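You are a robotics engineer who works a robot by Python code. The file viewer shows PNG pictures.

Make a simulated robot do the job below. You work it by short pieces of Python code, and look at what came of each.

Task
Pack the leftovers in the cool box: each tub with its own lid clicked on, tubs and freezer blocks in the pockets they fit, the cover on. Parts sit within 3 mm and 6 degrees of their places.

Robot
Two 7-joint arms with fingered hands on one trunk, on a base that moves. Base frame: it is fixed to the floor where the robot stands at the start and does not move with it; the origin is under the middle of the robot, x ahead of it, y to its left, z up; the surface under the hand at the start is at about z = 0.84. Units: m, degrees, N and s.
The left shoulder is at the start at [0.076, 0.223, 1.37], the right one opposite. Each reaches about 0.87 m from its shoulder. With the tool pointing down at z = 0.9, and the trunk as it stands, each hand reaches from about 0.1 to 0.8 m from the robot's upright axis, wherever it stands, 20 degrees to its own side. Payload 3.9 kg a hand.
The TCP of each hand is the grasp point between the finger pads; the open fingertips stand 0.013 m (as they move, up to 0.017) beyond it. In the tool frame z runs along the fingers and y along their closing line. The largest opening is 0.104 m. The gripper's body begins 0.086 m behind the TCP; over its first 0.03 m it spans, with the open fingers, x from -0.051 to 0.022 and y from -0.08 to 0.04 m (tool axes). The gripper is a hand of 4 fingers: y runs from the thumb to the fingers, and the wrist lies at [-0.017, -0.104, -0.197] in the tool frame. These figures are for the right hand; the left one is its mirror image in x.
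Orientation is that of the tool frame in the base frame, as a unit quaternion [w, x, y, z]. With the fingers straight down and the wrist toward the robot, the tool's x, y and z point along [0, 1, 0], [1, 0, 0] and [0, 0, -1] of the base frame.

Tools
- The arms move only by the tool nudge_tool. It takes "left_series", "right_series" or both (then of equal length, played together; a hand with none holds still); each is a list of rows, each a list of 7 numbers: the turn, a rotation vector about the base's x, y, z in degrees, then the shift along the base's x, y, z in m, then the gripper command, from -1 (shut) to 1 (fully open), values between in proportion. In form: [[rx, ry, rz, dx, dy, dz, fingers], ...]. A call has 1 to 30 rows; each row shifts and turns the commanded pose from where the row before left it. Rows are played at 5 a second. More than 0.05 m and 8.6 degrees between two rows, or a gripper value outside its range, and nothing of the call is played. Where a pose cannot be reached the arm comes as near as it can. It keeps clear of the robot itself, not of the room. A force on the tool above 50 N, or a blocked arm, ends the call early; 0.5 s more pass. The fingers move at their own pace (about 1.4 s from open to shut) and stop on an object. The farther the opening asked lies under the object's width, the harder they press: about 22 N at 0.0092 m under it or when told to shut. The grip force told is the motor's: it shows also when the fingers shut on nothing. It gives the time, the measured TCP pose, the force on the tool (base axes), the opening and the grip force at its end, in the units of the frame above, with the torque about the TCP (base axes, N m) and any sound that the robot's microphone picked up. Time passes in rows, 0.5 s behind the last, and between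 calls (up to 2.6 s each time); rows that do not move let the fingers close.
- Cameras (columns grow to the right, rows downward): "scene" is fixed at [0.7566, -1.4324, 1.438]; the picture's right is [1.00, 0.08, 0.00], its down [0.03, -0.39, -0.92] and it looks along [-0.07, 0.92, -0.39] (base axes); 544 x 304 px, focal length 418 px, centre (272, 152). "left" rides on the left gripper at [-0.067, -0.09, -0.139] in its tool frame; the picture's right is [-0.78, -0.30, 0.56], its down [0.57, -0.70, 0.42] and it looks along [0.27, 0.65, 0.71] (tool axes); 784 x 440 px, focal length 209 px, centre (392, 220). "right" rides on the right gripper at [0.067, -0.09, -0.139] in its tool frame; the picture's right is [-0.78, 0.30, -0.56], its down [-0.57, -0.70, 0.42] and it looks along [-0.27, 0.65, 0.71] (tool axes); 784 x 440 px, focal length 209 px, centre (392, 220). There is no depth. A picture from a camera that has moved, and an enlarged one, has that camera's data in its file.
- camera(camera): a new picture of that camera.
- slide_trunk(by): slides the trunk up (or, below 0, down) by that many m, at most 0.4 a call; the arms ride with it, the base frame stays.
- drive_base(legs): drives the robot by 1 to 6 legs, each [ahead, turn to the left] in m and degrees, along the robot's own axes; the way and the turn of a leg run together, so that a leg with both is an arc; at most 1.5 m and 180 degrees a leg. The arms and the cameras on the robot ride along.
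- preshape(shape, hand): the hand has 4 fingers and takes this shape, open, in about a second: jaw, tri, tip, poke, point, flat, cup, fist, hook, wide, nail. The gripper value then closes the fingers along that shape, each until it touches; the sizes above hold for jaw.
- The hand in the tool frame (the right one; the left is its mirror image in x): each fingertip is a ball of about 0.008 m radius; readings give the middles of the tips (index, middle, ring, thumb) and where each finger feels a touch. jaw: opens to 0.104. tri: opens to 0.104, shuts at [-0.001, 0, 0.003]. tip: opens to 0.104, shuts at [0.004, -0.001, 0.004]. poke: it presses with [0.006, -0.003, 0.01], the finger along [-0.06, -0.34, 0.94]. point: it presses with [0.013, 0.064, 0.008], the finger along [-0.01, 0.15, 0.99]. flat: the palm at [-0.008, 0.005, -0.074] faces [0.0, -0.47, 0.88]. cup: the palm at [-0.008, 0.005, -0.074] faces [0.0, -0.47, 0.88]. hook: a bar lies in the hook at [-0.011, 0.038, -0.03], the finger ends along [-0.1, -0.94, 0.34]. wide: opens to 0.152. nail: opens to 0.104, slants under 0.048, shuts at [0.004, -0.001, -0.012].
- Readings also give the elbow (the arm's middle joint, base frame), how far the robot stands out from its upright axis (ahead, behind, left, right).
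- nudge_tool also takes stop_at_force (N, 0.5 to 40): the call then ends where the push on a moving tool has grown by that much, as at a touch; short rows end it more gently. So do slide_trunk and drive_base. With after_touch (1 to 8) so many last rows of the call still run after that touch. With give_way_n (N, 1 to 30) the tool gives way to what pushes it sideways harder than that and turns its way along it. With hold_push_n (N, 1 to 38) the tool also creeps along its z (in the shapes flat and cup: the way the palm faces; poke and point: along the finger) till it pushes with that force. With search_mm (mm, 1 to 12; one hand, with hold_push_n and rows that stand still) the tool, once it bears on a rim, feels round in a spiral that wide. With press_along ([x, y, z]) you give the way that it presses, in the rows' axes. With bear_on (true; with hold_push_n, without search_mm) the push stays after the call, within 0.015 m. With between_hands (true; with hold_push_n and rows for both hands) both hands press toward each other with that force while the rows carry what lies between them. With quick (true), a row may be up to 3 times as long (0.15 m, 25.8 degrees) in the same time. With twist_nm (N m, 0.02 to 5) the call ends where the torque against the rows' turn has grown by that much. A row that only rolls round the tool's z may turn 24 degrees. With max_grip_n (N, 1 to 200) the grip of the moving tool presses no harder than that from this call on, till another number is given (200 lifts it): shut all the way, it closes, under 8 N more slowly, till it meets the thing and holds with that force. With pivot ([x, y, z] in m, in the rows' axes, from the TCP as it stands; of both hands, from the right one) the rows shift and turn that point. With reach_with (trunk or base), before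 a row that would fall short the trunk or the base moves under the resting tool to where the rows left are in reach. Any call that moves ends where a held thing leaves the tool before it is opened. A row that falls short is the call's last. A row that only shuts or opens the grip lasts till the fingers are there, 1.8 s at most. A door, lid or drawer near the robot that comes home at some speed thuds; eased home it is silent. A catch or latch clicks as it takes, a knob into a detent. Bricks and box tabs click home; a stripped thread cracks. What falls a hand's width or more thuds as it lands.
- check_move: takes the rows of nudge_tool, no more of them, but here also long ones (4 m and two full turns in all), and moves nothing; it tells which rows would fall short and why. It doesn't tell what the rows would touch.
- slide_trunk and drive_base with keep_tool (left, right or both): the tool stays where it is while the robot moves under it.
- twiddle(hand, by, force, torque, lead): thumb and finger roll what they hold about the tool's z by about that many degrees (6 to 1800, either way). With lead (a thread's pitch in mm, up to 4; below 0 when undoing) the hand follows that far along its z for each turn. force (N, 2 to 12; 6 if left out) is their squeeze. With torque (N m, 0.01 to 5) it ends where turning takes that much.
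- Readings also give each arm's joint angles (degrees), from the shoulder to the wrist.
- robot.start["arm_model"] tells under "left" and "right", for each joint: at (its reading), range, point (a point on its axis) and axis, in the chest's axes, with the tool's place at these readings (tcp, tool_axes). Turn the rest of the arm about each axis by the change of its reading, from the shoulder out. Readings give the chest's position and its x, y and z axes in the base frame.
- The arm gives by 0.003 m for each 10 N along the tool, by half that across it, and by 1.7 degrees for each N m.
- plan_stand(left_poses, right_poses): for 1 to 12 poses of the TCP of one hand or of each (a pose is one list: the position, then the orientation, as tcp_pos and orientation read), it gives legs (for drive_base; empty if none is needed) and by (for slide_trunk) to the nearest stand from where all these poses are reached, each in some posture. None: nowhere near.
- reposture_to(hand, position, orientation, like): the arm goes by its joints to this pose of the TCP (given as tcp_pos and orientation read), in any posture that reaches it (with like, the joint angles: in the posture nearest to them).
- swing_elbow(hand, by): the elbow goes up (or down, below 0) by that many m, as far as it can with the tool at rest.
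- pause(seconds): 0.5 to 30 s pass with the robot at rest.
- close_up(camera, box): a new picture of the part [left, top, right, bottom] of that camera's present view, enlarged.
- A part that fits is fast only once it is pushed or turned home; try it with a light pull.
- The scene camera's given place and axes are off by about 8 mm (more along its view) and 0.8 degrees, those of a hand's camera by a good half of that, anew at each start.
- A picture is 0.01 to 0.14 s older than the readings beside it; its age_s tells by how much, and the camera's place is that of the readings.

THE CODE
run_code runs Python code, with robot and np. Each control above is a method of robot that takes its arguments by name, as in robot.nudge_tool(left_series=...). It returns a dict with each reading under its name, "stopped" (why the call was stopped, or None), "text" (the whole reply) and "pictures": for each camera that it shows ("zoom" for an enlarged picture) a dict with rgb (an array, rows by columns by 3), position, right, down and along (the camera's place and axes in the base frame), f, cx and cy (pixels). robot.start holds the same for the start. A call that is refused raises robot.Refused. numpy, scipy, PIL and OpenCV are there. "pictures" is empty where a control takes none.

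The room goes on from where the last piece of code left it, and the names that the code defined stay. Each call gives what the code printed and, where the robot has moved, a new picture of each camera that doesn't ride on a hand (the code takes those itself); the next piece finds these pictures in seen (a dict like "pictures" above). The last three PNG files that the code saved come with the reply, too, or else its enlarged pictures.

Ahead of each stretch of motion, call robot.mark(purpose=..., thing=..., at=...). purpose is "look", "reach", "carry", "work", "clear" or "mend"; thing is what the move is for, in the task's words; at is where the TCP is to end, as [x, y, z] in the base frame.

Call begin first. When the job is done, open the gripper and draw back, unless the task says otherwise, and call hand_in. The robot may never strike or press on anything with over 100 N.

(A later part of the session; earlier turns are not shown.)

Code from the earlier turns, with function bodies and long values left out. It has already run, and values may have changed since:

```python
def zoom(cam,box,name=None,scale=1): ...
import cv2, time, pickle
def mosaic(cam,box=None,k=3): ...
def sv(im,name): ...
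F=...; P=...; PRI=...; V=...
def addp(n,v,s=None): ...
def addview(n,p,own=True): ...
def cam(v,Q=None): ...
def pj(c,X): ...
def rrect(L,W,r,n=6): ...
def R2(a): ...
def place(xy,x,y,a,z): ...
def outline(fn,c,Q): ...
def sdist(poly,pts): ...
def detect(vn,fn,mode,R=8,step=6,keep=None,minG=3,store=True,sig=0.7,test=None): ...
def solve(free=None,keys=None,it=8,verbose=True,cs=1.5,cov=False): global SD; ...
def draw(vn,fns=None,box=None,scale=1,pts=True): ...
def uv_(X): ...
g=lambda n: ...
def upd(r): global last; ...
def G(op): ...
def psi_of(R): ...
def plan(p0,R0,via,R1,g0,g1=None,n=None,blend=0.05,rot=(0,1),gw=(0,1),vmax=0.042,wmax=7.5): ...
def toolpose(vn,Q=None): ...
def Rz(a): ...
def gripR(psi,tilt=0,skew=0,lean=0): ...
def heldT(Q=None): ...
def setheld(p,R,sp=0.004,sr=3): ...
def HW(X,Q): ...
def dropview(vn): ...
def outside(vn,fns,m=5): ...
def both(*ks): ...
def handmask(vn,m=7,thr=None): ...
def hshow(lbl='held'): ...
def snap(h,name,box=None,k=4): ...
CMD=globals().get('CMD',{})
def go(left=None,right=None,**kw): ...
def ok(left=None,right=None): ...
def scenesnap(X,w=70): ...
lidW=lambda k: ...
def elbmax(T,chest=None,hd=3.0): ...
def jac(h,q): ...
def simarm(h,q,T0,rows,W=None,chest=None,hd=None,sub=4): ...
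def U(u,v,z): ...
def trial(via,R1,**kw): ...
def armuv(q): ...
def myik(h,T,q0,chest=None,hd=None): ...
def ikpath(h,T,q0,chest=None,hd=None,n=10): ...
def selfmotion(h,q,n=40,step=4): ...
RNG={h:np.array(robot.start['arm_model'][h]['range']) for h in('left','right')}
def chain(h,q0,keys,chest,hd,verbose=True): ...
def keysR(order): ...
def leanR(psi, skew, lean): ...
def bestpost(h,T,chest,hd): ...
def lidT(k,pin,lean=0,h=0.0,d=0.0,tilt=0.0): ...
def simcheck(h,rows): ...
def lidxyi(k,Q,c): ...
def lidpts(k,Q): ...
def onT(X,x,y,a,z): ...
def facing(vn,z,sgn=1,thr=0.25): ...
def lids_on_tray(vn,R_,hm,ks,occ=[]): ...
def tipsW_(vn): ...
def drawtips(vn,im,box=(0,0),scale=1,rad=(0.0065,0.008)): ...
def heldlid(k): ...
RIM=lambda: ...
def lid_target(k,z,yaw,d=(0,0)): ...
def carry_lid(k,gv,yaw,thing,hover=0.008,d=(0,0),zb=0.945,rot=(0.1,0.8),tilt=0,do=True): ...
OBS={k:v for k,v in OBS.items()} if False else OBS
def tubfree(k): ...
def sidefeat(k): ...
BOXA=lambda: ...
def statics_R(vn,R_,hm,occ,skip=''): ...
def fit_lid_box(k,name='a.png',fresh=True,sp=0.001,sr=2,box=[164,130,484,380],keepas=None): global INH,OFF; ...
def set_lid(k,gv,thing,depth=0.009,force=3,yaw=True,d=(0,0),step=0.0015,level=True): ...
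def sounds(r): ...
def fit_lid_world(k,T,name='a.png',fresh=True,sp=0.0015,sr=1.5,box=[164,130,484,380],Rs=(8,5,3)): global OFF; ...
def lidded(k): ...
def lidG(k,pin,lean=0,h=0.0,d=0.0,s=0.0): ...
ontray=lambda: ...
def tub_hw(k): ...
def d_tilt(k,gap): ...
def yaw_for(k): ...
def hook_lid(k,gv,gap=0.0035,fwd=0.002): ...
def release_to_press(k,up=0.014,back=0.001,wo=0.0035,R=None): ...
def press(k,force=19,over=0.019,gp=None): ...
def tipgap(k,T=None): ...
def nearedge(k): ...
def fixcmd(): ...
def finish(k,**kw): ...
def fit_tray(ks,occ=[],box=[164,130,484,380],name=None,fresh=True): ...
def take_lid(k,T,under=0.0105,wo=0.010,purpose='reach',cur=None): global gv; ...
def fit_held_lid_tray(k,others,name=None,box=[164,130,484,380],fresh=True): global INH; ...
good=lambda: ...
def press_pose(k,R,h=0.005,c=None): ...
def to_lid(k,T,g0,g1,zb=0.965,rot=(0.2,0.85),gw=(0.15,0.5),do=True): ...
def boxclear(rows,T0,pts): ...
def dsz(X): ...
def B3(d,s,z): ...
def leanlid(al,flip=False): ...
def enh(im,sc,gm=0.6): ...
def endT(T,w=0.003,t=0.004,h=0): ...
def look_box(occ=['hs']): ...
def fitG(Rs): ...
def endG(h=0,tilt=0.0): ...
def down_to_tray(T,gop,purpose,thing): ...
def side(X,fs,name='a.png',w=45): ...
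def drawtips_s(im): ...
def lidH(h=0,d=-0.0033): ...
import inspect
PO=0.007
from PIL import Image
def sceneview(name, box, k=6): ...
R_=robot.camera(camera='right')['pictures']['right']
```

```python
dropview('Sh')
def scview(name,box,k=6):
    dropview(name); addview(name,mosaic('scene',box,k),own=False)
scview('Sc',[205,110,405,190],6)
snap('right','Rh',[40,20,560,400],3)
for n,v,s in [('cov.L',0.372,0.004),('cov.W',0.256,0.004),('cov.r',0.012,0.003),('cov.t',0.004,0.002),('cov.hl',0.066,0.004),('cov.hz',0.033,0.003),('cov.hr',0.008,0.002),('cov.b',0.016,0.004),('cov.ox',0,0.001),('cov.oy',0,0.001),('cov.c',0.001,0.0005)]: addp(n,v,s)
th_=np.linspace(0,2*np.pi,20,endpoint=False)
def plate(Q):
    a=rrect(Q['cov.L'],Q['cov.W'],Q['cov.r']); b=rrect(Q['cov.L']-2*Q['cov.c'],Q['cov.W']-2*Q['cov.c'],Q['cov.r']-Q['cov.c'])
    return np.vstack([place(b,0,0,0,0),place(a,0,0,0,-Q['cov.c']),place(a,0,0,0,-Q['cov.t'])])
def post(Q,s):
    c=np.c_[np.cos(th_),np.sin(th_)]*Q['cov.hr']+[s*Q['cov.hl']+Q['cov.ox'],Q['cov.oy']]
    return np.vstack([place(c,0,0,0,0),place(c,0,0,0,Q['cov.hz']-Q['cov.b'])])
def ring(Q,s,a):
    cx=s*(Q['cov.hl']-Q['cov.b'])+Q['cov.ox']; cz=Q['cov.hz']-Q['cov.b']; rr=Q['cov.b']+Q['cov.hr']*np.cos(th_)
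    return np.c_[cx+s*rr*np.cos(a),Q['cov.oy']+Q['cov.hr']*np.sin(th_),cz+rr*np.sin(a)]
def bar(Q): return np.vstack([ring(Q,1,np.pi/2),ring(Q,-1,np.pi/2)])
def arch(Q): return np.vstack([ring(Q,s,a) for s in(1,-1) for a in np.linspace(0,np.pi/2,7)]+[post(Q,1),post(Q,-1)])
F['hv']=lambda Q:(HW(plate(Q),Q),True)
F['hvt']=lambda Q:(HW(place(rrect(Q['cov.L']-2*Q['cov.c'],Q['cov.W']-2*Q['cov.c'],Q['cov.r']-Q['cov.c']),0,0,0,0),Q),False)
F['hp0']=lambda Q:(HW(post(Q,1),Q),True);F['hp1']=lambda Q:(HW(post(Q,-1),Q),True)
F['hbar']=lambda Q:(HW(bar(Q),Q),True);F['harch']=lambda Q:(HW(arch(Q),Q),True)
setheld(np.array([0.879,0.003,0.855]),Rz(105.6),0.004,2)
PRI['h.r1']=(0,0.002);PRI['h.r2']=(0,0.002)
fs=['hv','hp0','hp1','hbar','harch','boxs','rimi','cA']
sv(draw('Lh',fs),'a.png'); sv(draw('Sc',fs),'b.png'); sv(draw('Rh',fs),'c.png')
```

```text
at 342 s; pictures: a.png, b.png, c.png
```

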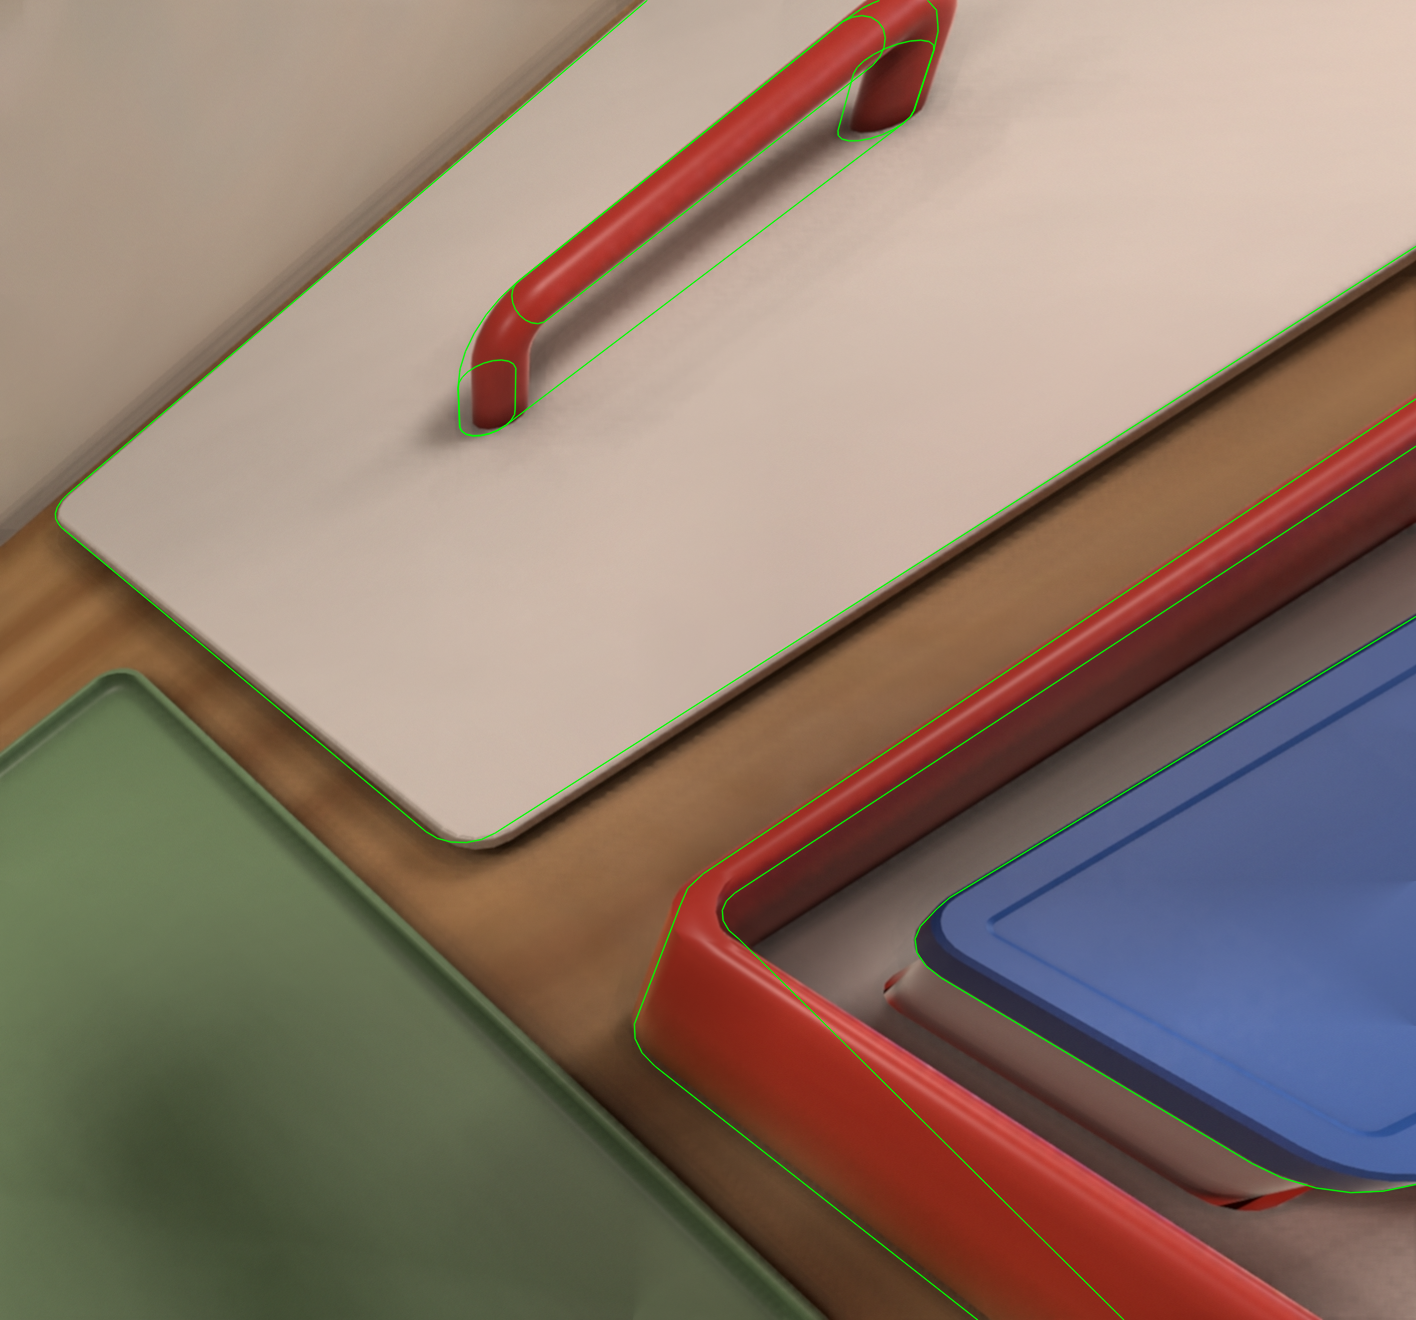

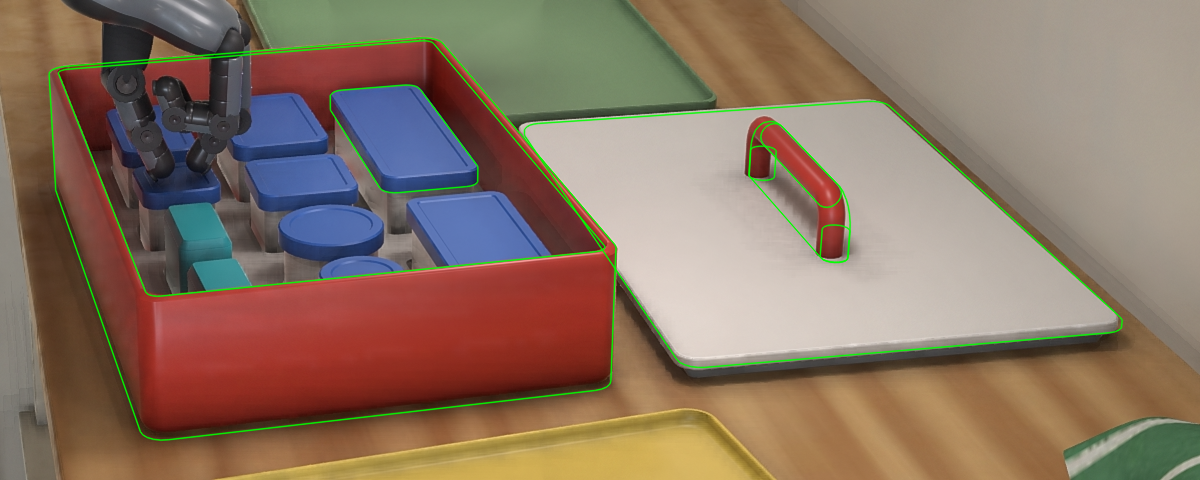

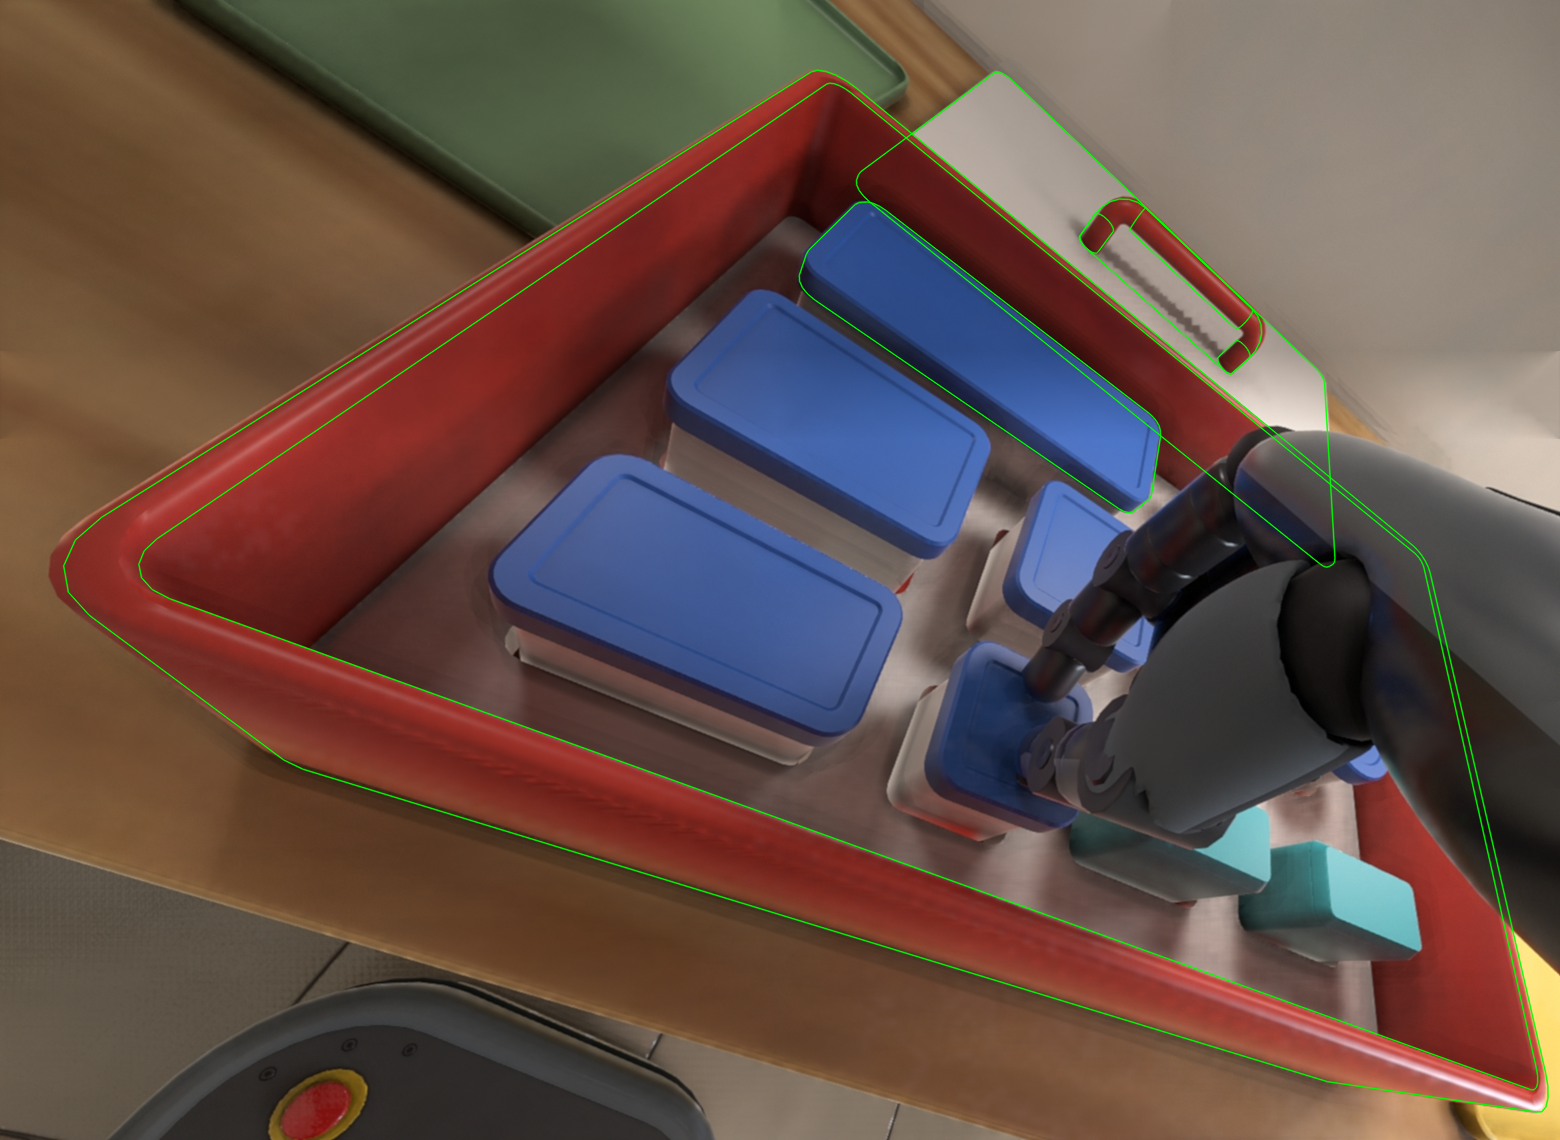

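```python
for n,v,s in [('bo.x',P['box.x'],0.001),('bo.y',P['box.y'],0.001),('bo.a',P['box.a'],0.004),('bo.L',0.372,0.003),('bo.W',0.257,0.003),('bo.r',0.012,0.003),('bo.z',0.9185,0.002),('bo.c',0.001,0.0005),('bo.d',0.001,0.002),('bo.zb',0.841,0.002)]: addp(n,v,s)
def boxo(Q):
    a=lambda d,z:place(rrect(Q['bo.L']-2*d,Q['bo.W']-2*d,max(Q['bo.r']-d,0.001)),Q['bo.x'],Q['bo.y'],Q['bo.a'],z)
    return np.vstack([a(Q['bo.c'],Q['bo.z']),a(0,Q['bo.z']-Q['bo.c']),a(Q['bo.d'],Q['bo.zb'])])
F['boxo']=lambda Q:(boxo(Q),True)
def boxoL(Q):
    X=boxo(Q); ds=(X[:,:2]-[Q['bo.x'],Q['bo.y']])@R2(Q['bo.a']-np.pi/2); ds[:,0]=np.maximum(ds[:,0],-0.02); ds[:,1]=np.maximum(ds[:,1],-0.02)
    return np.c_[ds@R2(Q['bo.a']-np.pi/2).T+[Q['bo.x'],Q['bo.y']],X[:,2]]
F['boxoL']=lambda Q:(boxoL(Q),True)
def nearmodel(vn,fn,d=2):
    o=outline(fn,cam(vn),P); return lambda p,n:np.abs(sdist(o,p))<d
def fit_handle(vn,R_,hm=None,sig=1.0):
    ex=[hm] if hm else []
    detect(vn,'hbar','red',R=R_,step=6,keep=both(outside(vn,['hp0','hp1'],8),lambda p,n:np.abs(n@(lambda e:e/np.linalg.norm(e))(np.diff(pj(cam(vn),HW(np.array([[-0.03,0,P['cov.hz']],[0.03,0,P['cov.hz']]]),P)),axis=0)[0]))<0.15,*ex),sig=sig)
    for j,s in((0,1),(1,-1)):
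        e=np.diff(pj(cam(vn),HW(np.array([[s*P['cov.hl'],0,0],[s*P['cov.hl'],0,0.01]]),P)),axis=0)[0]; e/=np.linalg.norm(e)
        detect(vn,f'hp{j}','red',R=R_,step=4,keep=both(outside(vn,['hbar'],6),lambda p,n:n@e<0.1,*ex),sig=sig)
hmR=handmask('Rh'); hmS=lambda p,n:~((p[:,0]<270)&(p[:,1]<110)&(p[:,0]>60))
for R_ in(14,7,4,3):
    statics_R('Rh',R_,hmR,[],skip='')
    detect('Lh','cA','blue',R=R_,step=8,keep=facing('Lh',0.898,-1),sig=1.0)
    detect('Lh','boxoL','red',R=R_,step=8,keep=lambda p,n:(p[:,1]<1050)&(p[:,0]<1400),sig=1.5)
    detect('Rh','boxo','red',R=R_,step=10,keep=both(hmR,lambda p,n:p[:,1]<620),sig=1.5)
    detect('Sc','boxo','red',R=R_,step=8,keep=hmS,sig=1.5)
    for vn in('Lh','Sc','Rh'):
        oc={'Lh':[],'Sc':[outside('Sc',['boxo'],5)],'Rh':[outside('Rh',['boxo'],5),hmR]}[vn]
        detect(vn,'hv','any',R=R_,step=8,keep=both(outside(vn,['harch'],5),*oc),sig=1.0)
        fit_handle(vn,R_)
    solve(free=lambda q:q.startswith(('Rh','Lh','h.','cov.','bo.')),cs=R_/3,verbose=R_==3)
hshow(); print({k:(round(P[k]*1000,1),round(SD[k]*1000,2)) for k in P if k.startswith(('cov.','bo.'))}, np.degrees(P['bo.a']))
sv(draw('Lh',None),'a.png'); sv(np.vstack([draw('Sc',None)[:,:1200],draw('Rh',None)[:640,360:1560]]),'b.png')
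z1=robot.close_up(camera='scene',box=[305,158,335,178])['pictures']['zoom']['rgb'];z2=robot.close_up(camera='scene',box=[372,152,402,172])['pictures']['zoom']['rgb']
sv(cv2.resize(np.hstack([z1,z2]),None,fx=1.7,fy=1.7,interpolation=cv2.INTER_CUBIC),'c.png')
```

```text
{'Rh': (527, 0.2), 'Lh': (661, 0.14), 'Sc': (303, 0.15)}
held [877.    1.9 857.1] yaw 106.01 roll 0.03 pitch 0.02 sd [0.23 0.45 0.17 0.06 0.08 0.05]
{'cov.L': (np.float64(372.3), np.float64(0.92)), 'cov.W': (np.float64(253.7), np.float64(0.62)), 'cov.r': (np.float64(12.3), np.float64(1.42)), 'cov.t': (np.float64(6.5), np.float64(0.5)), 'cov.hl': (np.float64(65.0), np.float64(0.08)), 'cov.hz': (np.float64(34.1), np.float64(0.12)), 'cov.hr': (np.float64(7.7), np.float64(0.03)), 'cov.b': (np.float64(11.4), np.float64(0.51)), 'cov.ox': (np.float64(0.3), np.float64(0.36)), 'cov.oy': (np.float64(1.1), np.float64(0.22)), 'cov.c': (np.float64(1.2), np.float64(0.39)), 'bo.x': (np.float64(589.8), np.float64(0.21)), 'bo.y': (np.float64(-78.2), np.float64(0.54)), 'bo.a': (np.float64(1904.4), np.float64(0.96)), 'bo.L': (np.float64(369.3), np.float64(1.08)), 'bo.W': (np.float64(255.8), np.float64(0.35)), 'bo.r': (np.float64(11.0), np.float64(0.61)), 'bo.z': (np.float64(918.4), np.float64(0.29)), 'bo.c': (np.float64(1.1), np.float64(0.42)), 'bo.d': (np.float64(0.0), np.float64(0.43)), 'bo.zb': (np.float64(842.8), np.float64(0.78))} 109.11568339993305
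at 342 s; pictures: a.png, b.png, c.png
```

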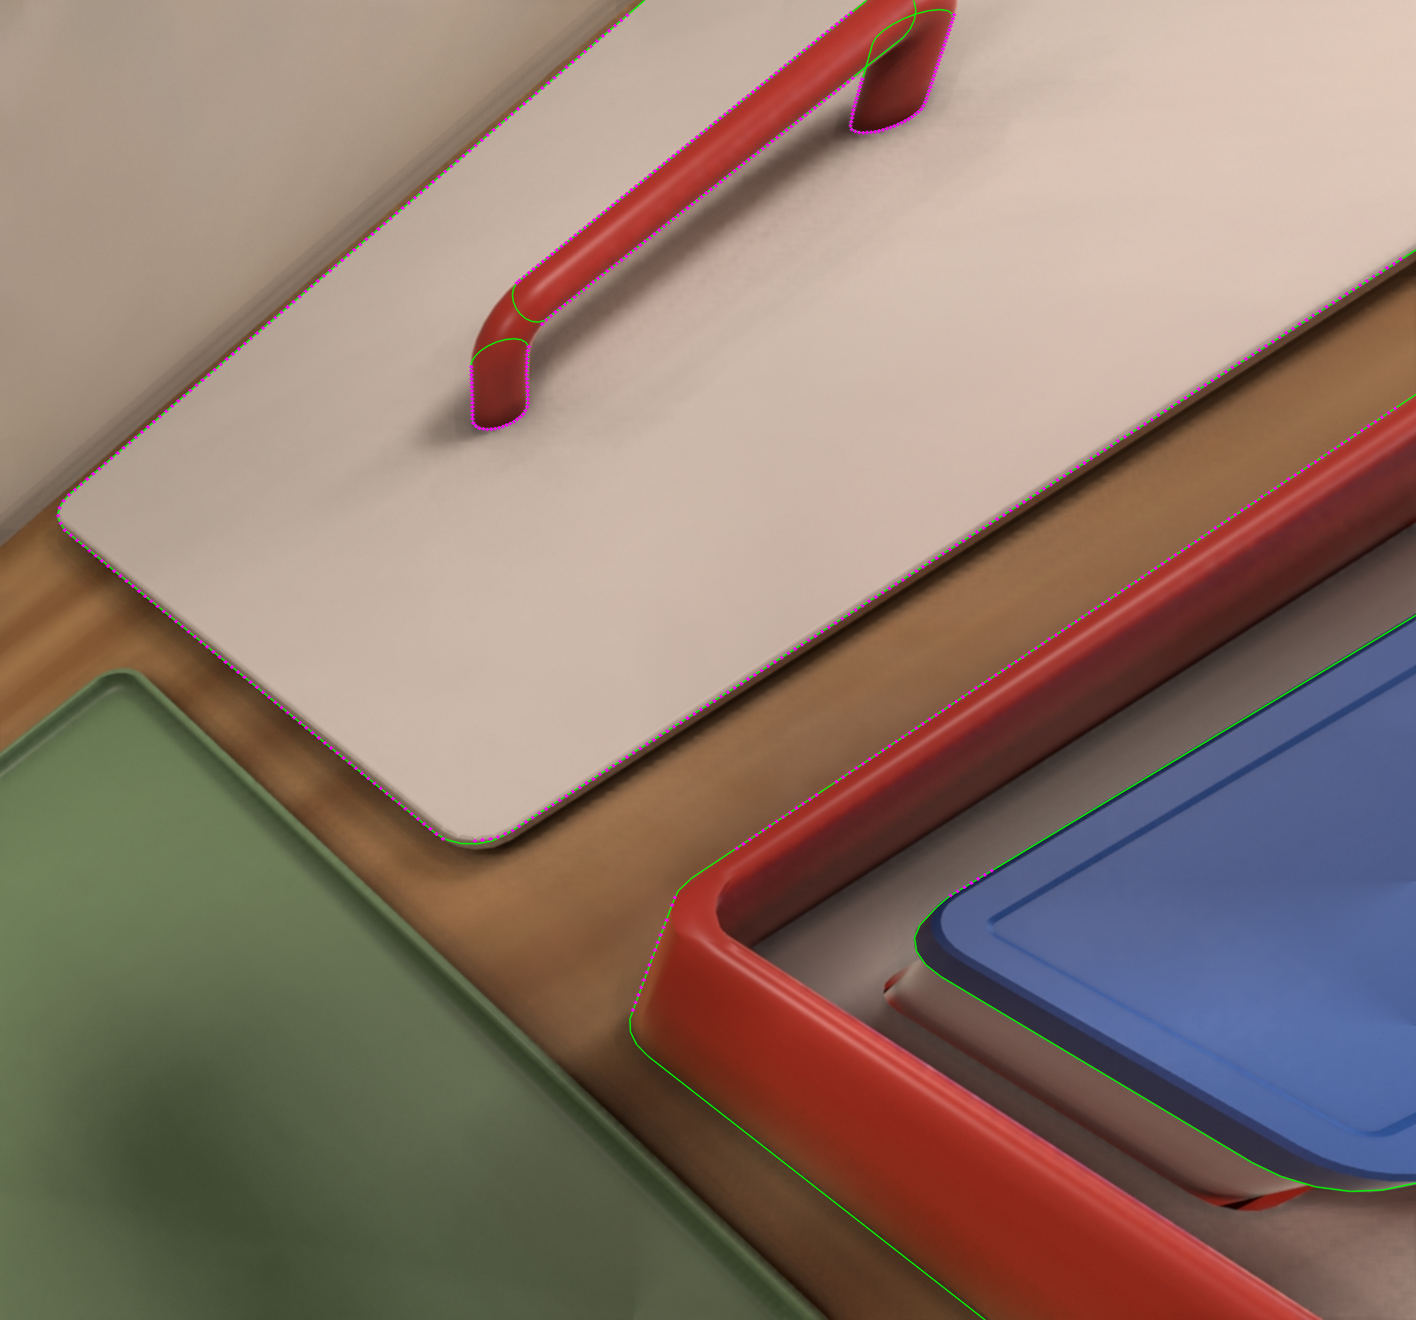

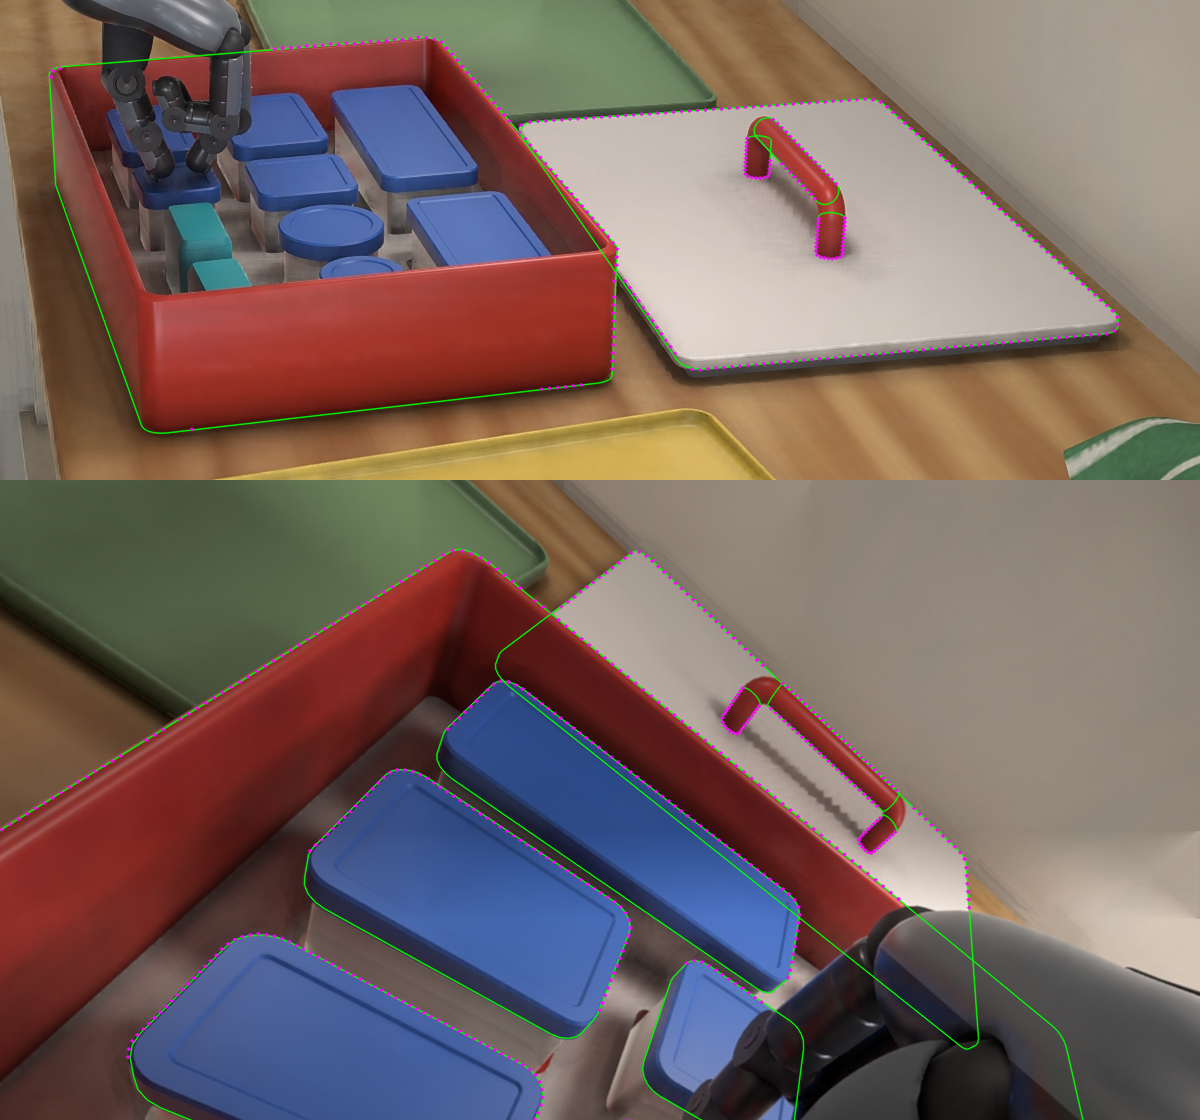

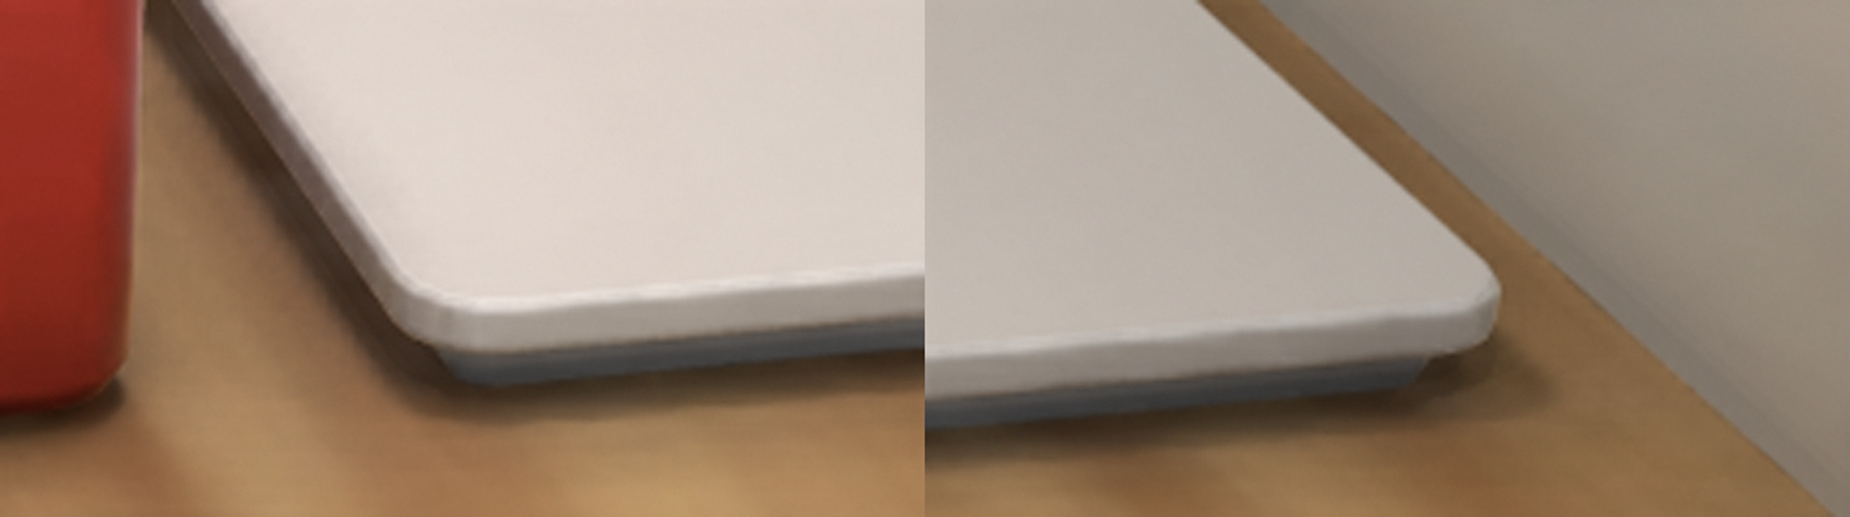

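```python
for n,v,s in [('cov.ox',0,0.0001),('cov.oy',0,0.0001),('cov.W',0.256,0.0005),('cov.L',0.372,0.0007),('cov.t',0.007,0.001)]: addp(n,v,s)
def fit_plate(vn,R_,*ex,zt=None,sig=1.0,step=8):
    z=P['h.z'] if zt is None else zt
    detect(vn,'hv','any',R=R_,step=step,keep=both(outside(vn,['harch'],5),facing(vn,z,-1,0.05),*ex),sig=sig)
for R_ in(4,3):
    fit_plate('Lh',R_); fit_plate('Rh',R_,outside('Rh',['boxo'],5),hmR)
    detect('Sc','hv','any',R=R_,step=8,keep=both(outside('Sc',['harch','boxo'],5),lambda p,n:n[:,0]>-0.5),sig=1.0)
    for vn in('Lh','Sc','Rh'): fit_handle(vn,R_)
    solve(free=lambda q:q.startswith(('Rh','Lh','h.','cov.','bo.')),cs=R_/3,verbose=R_==3)
hshow(); print({k:(round(float(P[k])*1000,1),round(float(SD[k])*1000,2)) for k in P if k.startswith(('cov.','bo.'))}, np.degrees(P['bo.a']))
COV0=heldT(); print(uv_(COV0[0]))
print('tilt check', gripR(16,10)[:,2], RNG['right'])
BAR=lambda T:T[0]+T[1]@np.array([0,0,P['cov.hz']])
def covgrip(T,tilt,h=0):
    a=np.degrees(np.arctan2(T[1][1,0],T[1][0,0])); R=gripR(a-90,tilt)
    return BAR(T)-R@np.array([-0.001,-0.0005,0.0012])+[0,0,h],R
COV1=(np.array([0.5896,-0.0788,0.9184+P['cov.t']]),Rz(109.07))
for tilt in(0,10,15,20):
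    print('tilt',tilt)
    Tg=covgrip(COV0,tilt); T1=covgrip(COV1,tilt); up=lambda T,h:(T[0]+[0,0,h],T[1])
    chain('right',last['right_joint angles'],[('up',(CMD['right'][0]+[0.03,0.005,0.04],gripR(12,tilt*0.2))),('hover',up(Tg,0.035)),('grip',Tg),('lift',up(Tg,0.095)),('over',up(T1,0.028)),('set',T1)],last['chest position'],9.96)
    print('wrist at lift',uv_(up(Tg,0.095)[0]+Tg[1]@np.array([-0.017,-0.104,-0.197])))
```

```text
{'Rh': (527, 0.21), 'Lh': (457, 0.1), 'Sc': (289, 0.12)}
held [875.9   1.9 857.1] yaw 105.96 roll 0.03 pitch 0.04 sd [0.14 0.3  0.17 0.07 0.07 0.05]
{'cov.L': (371.8, 0.47), 'cov.W': (256.0, 0.44), 'cov.r': (12.0, 1.23), 'cov.t': (6.9, 0.31), 'cov.hl': (65.0, 0.08), 'cov.hz': (34.1, 0.12), 'cov.hr': (7.7, 0.03), 'cov.b': (12.1, 0.56), 'cov.ox': (0.0, 0.1), 'cov.oy': (-0.0, 0.1), 'cov.c': (1.2, 0.3), 'bo.x': (589.8, 0.21), 'bo.y': (-78.2, 0.54), 'bo.a': (1904.4, 0.96), 'bo.L': (369.2, 1.08), 'bo.W': (255.7, 0.35), 'bo.r': (10.9, 0.62), 'bo.z': (918.4, 0.29), 'bo.c': (1.1, 0.42), 'bo.d': (0.0, 0.43), 'bo.zb': (842.8, 0.78)} 109.11690899323271
[[ 0.8437 -0.2352  0.8571]]
tilt check [ 0.1669  0.0479 -0.9848] [[ -66.  170.]
 [ -23.  147.]
 [-147.  147.]
 [   2.  144.]
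 [-164.  164.]
 [-115.  115.]
 [-172.  172.]]
tilt 0
up [  9.  28. -60. 131. -12. -93.  63.] elbow [ 0.21 -0.5   1.03] margin 13.0 j 4 err 0.000
hover [ 54.   9. -46.  53.  21. -57.  44.] elbow [ 0.42 -0.39  1.14] margin 17.0 j 4 err 0.000
grip [ 54.   7. -48.  46.  20. -52.  44.] elbow [ 0.42 -0.38  1.14] margin 30.0 j 2 err 0.000
lift [ 56.  12. -44.  61.  22. -66.  43.] elbow [ 0.43 -0.4   1.15] margin 31.0 j 2 err 0.000
over [ 15.  31. -52. 132.   2. -92.  54.] elbow [ 0.25 -0.51  1.05] margin 12.0 j 4 err 0.000
set [ 13.  31. -53. 129.  -1. -87.  55.] elbow [ 0.24 -0.51  1.05] margin 12.0 j 4 err 0.000
wrist at lift [[ 0.7403 -0.2516  1.1844]]
tilt 10
up [  8.  29. -61. 131. -14. -92.  64.] elbow [ 0.21 -0.5   1.03] margin 13.0 j 4 err 0.000
hover [ 48.  13. -49.  61.   8. -51.  53.] elbow [ 0.4  -0.41  1.12] margin 17.0 j 4 err 0.000
grip [ 47.  11. -51.  55.   6. -46.  56.] elbow [ 0.4  -0.4   1.11] margin 34.0 j 2 err 0.000
lift [ 50.  16. -47.  69.  12. -60.  50.] elbow [ 0.41 -0.42  1.13] margin 34.0 j 2 err 0.000
over [ 11.  35. -56. 133. -11. -83.  59.] elbow [ 0.22 -0.53  1.05] margin 11.0 j 4 err 0.000
set [  9.  35. -57. 130. -14. -78.  60.] elbow [ 0.21 -0.53  1.05] margin 11.0 j 4 err 0.000
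wrist at lift [[ 0.7075 -0.2518  1.1634]]
tilt 15
up [  8.  30. -61. 131. -16. -91.  65.] elbow [ 0.21 -0.5   1.03] margin 13.0 j 4 err 0.000
hover [ 45.  14. -51.  63.   1. -48.  59.] elbow [ 0.39 -0.42  1.11] margin 17.0 j 4 err 0.000
grip [ 44.  12. -52.  57.  -2. -43.  62.] elbow [ 0.39 -0.41  1.1 ] margin 35.0 j 2 err 0.000
lift [ 47.  17. -48.  72.   6. -56.  55.] elbow [ 0.4  -0.43  1.12] margin 36.0 j 2 err 0.000
over [  9.  36. -58. 133. -18. -78.  61.] elbow [ 0.21 -0.53  1.05] margin 11.0 j 4 err 0.000
set [  7.  37. -59. 130. -21. -74.  64.] elbow [ 0.2  -0.54  1.05] margin 11.0 j 4 err 0.000
wrist at lift [[ 0.6925 -0.2518  1.1509]]
tilt 20
up [  8.  30. -62. 131. -17. -90.  65.] elbow [ 0.2  -0.5   1.04] margin 13.0 j 4 err 0.000
hover [ 43.  15. -52.  64.  -7. -45.  65.] elbow [ 0.38 -0.43  1.1 ] margin 16.0 j 4 err 0.000
grip [ 42.  13. -53.  57. -11. -39.  69.] elbow [ 0.38 -0.42  1.09] margin 36.0 j 2 err 0.000
lift [ 45.  18. -50.  74.  -1. -53.  60.] elbow [ 0.39 -0.44  1.11] margin 37.0 j 2 err 0.000
over [  7.  38. -60. 133. -26. -73.  65.] elbow [ 0.2  -0.54  1.05] margin 11.0 j 4 err 0.000
set [  6.  38. -61. 129. -29. -69.  68.] elbow [ 0.19 -0.54  1.05] margin 12.0 j 4 err 0.000
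wrist at lift [[ 0.6788 -0.2519  1.1371]]
at 342 s; pictures: none, as the robot has not moved
```

```python
TILT=6; Tg=covgrip(COV0,TILT); Th=(Tg[0]+[0,0,0.036],Tg[1]); T0=CMD['right']
e=Th[0]-T0[0]; e[2]=0; e/=np.linalg.norm(e)
via=[T0[0]+[0,0,0.03],np.r_[(T0[0]+e*0.05)[:2],0.962],np.r_[(Th[0]-e*0.06)[:2],0.958],Th[0]]
rows=plan(*T0,via,Th[1],G(PO),G(0.09),blend=0.03,rot=(0.15,0.9),gw=(0.3,0.95),vmax=0.04); print(len(rows)); simcheck('right',rows)
print('clearance to box',boxclear(rows,T0,[[0,-0.06,0.015],[0.01,0.06,0.015],[0,0,0.015]]))
if ok(right=rows):
    robot.mark(purpose='reach',thing='cover of the cool box',at=Tg[0].tolist())
    go(right=rows)
    r=robot.preshape(shape='tri',hand='right'); upd(r); print(r['right_fingertips'],r['right_opening'],r['right_tcp_pos'],r['stopped'])
    snap('right','Rh',[40,20,560,400],3); setheld(*COV0,0.0002,0.05)
    sv(drawtips('Rh',draw('Rh',['hv','hbar','hp0','hp1'])),'a.png')
```

```text
13
model: elbow u,v,z ranges [ 0.18 -0.5   1.03] [ 0.41 -0.4   1.12] end q [ 50.  11. -47.  59.  13. -54.  49.] margin 12.0 j 4
clearance to box 0.02215431408173707
every row is in reach
right fingertips at the last pose, as now bent (base frame): [[0.884, 0.014, 0.923], [0.87, -0.01, 0.971], [0.871, -0.029, 0.979], [0.864, 0.0, 0.922]]
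right t=345.2 [0.8745 0.0026 0.9264] psi 15.79 tilt [-5.61 -0.21] F [0.2, -0.4, -0.2] T [-0.03, -0.01, -0.05] open 0.0908 grip 0.1 elbow uv [ 0.406 -0.4    1.123] q [49.7, 10.7, -47.1, 57.8, 12.6, -54.6, 48.6]
   > right joints allow a turn about the tool's z of: [50.0, -60.0]
   meas-cmd mm [-1.5 -0.4 -2.1]
[[0.0124, 0.0592, 0.0017], [-0.0109, 0.0547, 0.0041], [-0.0301, -0.007, -0.0545], [-0.0001, -0.0596, 0.002]] 0.0928 [0.8745, 0.0026, 0.9261] None
at 346 s; pictures: scene, a.png
```

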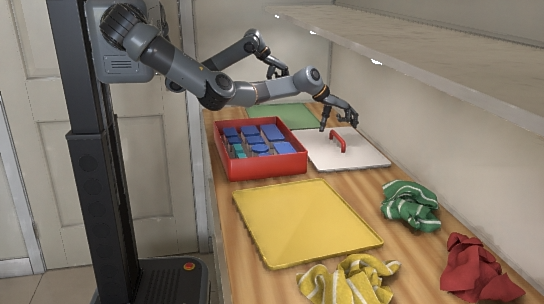

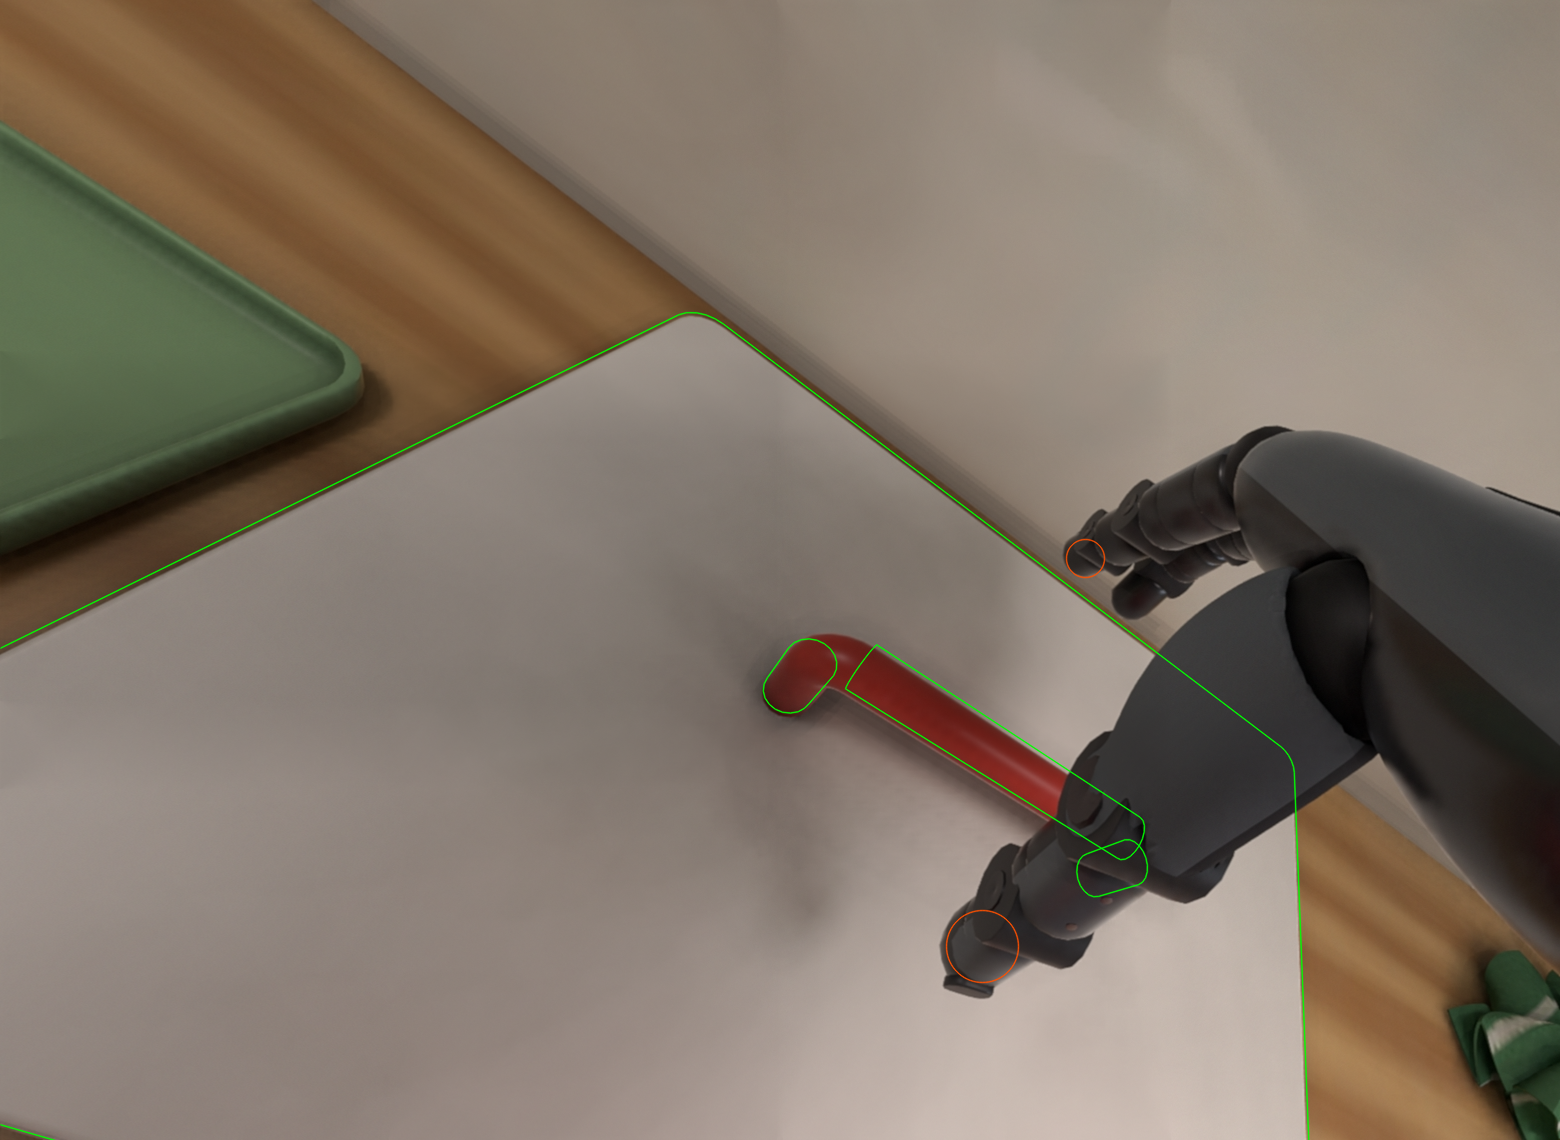

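```python
for k in [k for k in OBS if k[0] in('Lh','Sc') and k[1].startswith('h')]: OBS.pop(k)
def fit_tool_cover(fresh=True):
    if fresh: snap('right','Rh',[40,20,560,400],3)
    hm=handmask('Rh')
    for R_ in(12,5,3):
        fit_plate('Rh',R_,hm,step=10); fit_handle('Rh',R_,hm)
        solve(free=lambda q:q.startswith('Rh'),cs=R_/3,verbose=R_==3)
    p,R=toolpose('Rh'); print('tool',p,'-cmd',((p-CMD['right'][0])*1000).round(1),'bar in tool',(R.T@(BAR(heldT())-p)*1000).round(1),'psi',psi_of(R))
fit_tool_cover(False); sv(drawtips('Rh',draw('Rh',None)),'a.png')
scview('Sc',[205,110,320,190],6); im=draw('Sc',[]); sv(cv2.resize(im,None,fx=2,fy=2,interpolation=cv2.INTER_CUBIC),'b.png')
```

```text
{'Rh': (270, 0.21)}
tool [0.8747 0.0033 0.9265] -cmd [-1.2  0.3 -1.9] bar in tool [-1.5 -2.9 35.2] psi 15.756013866898247
at 346 s; pictures: a.png, b.png
```

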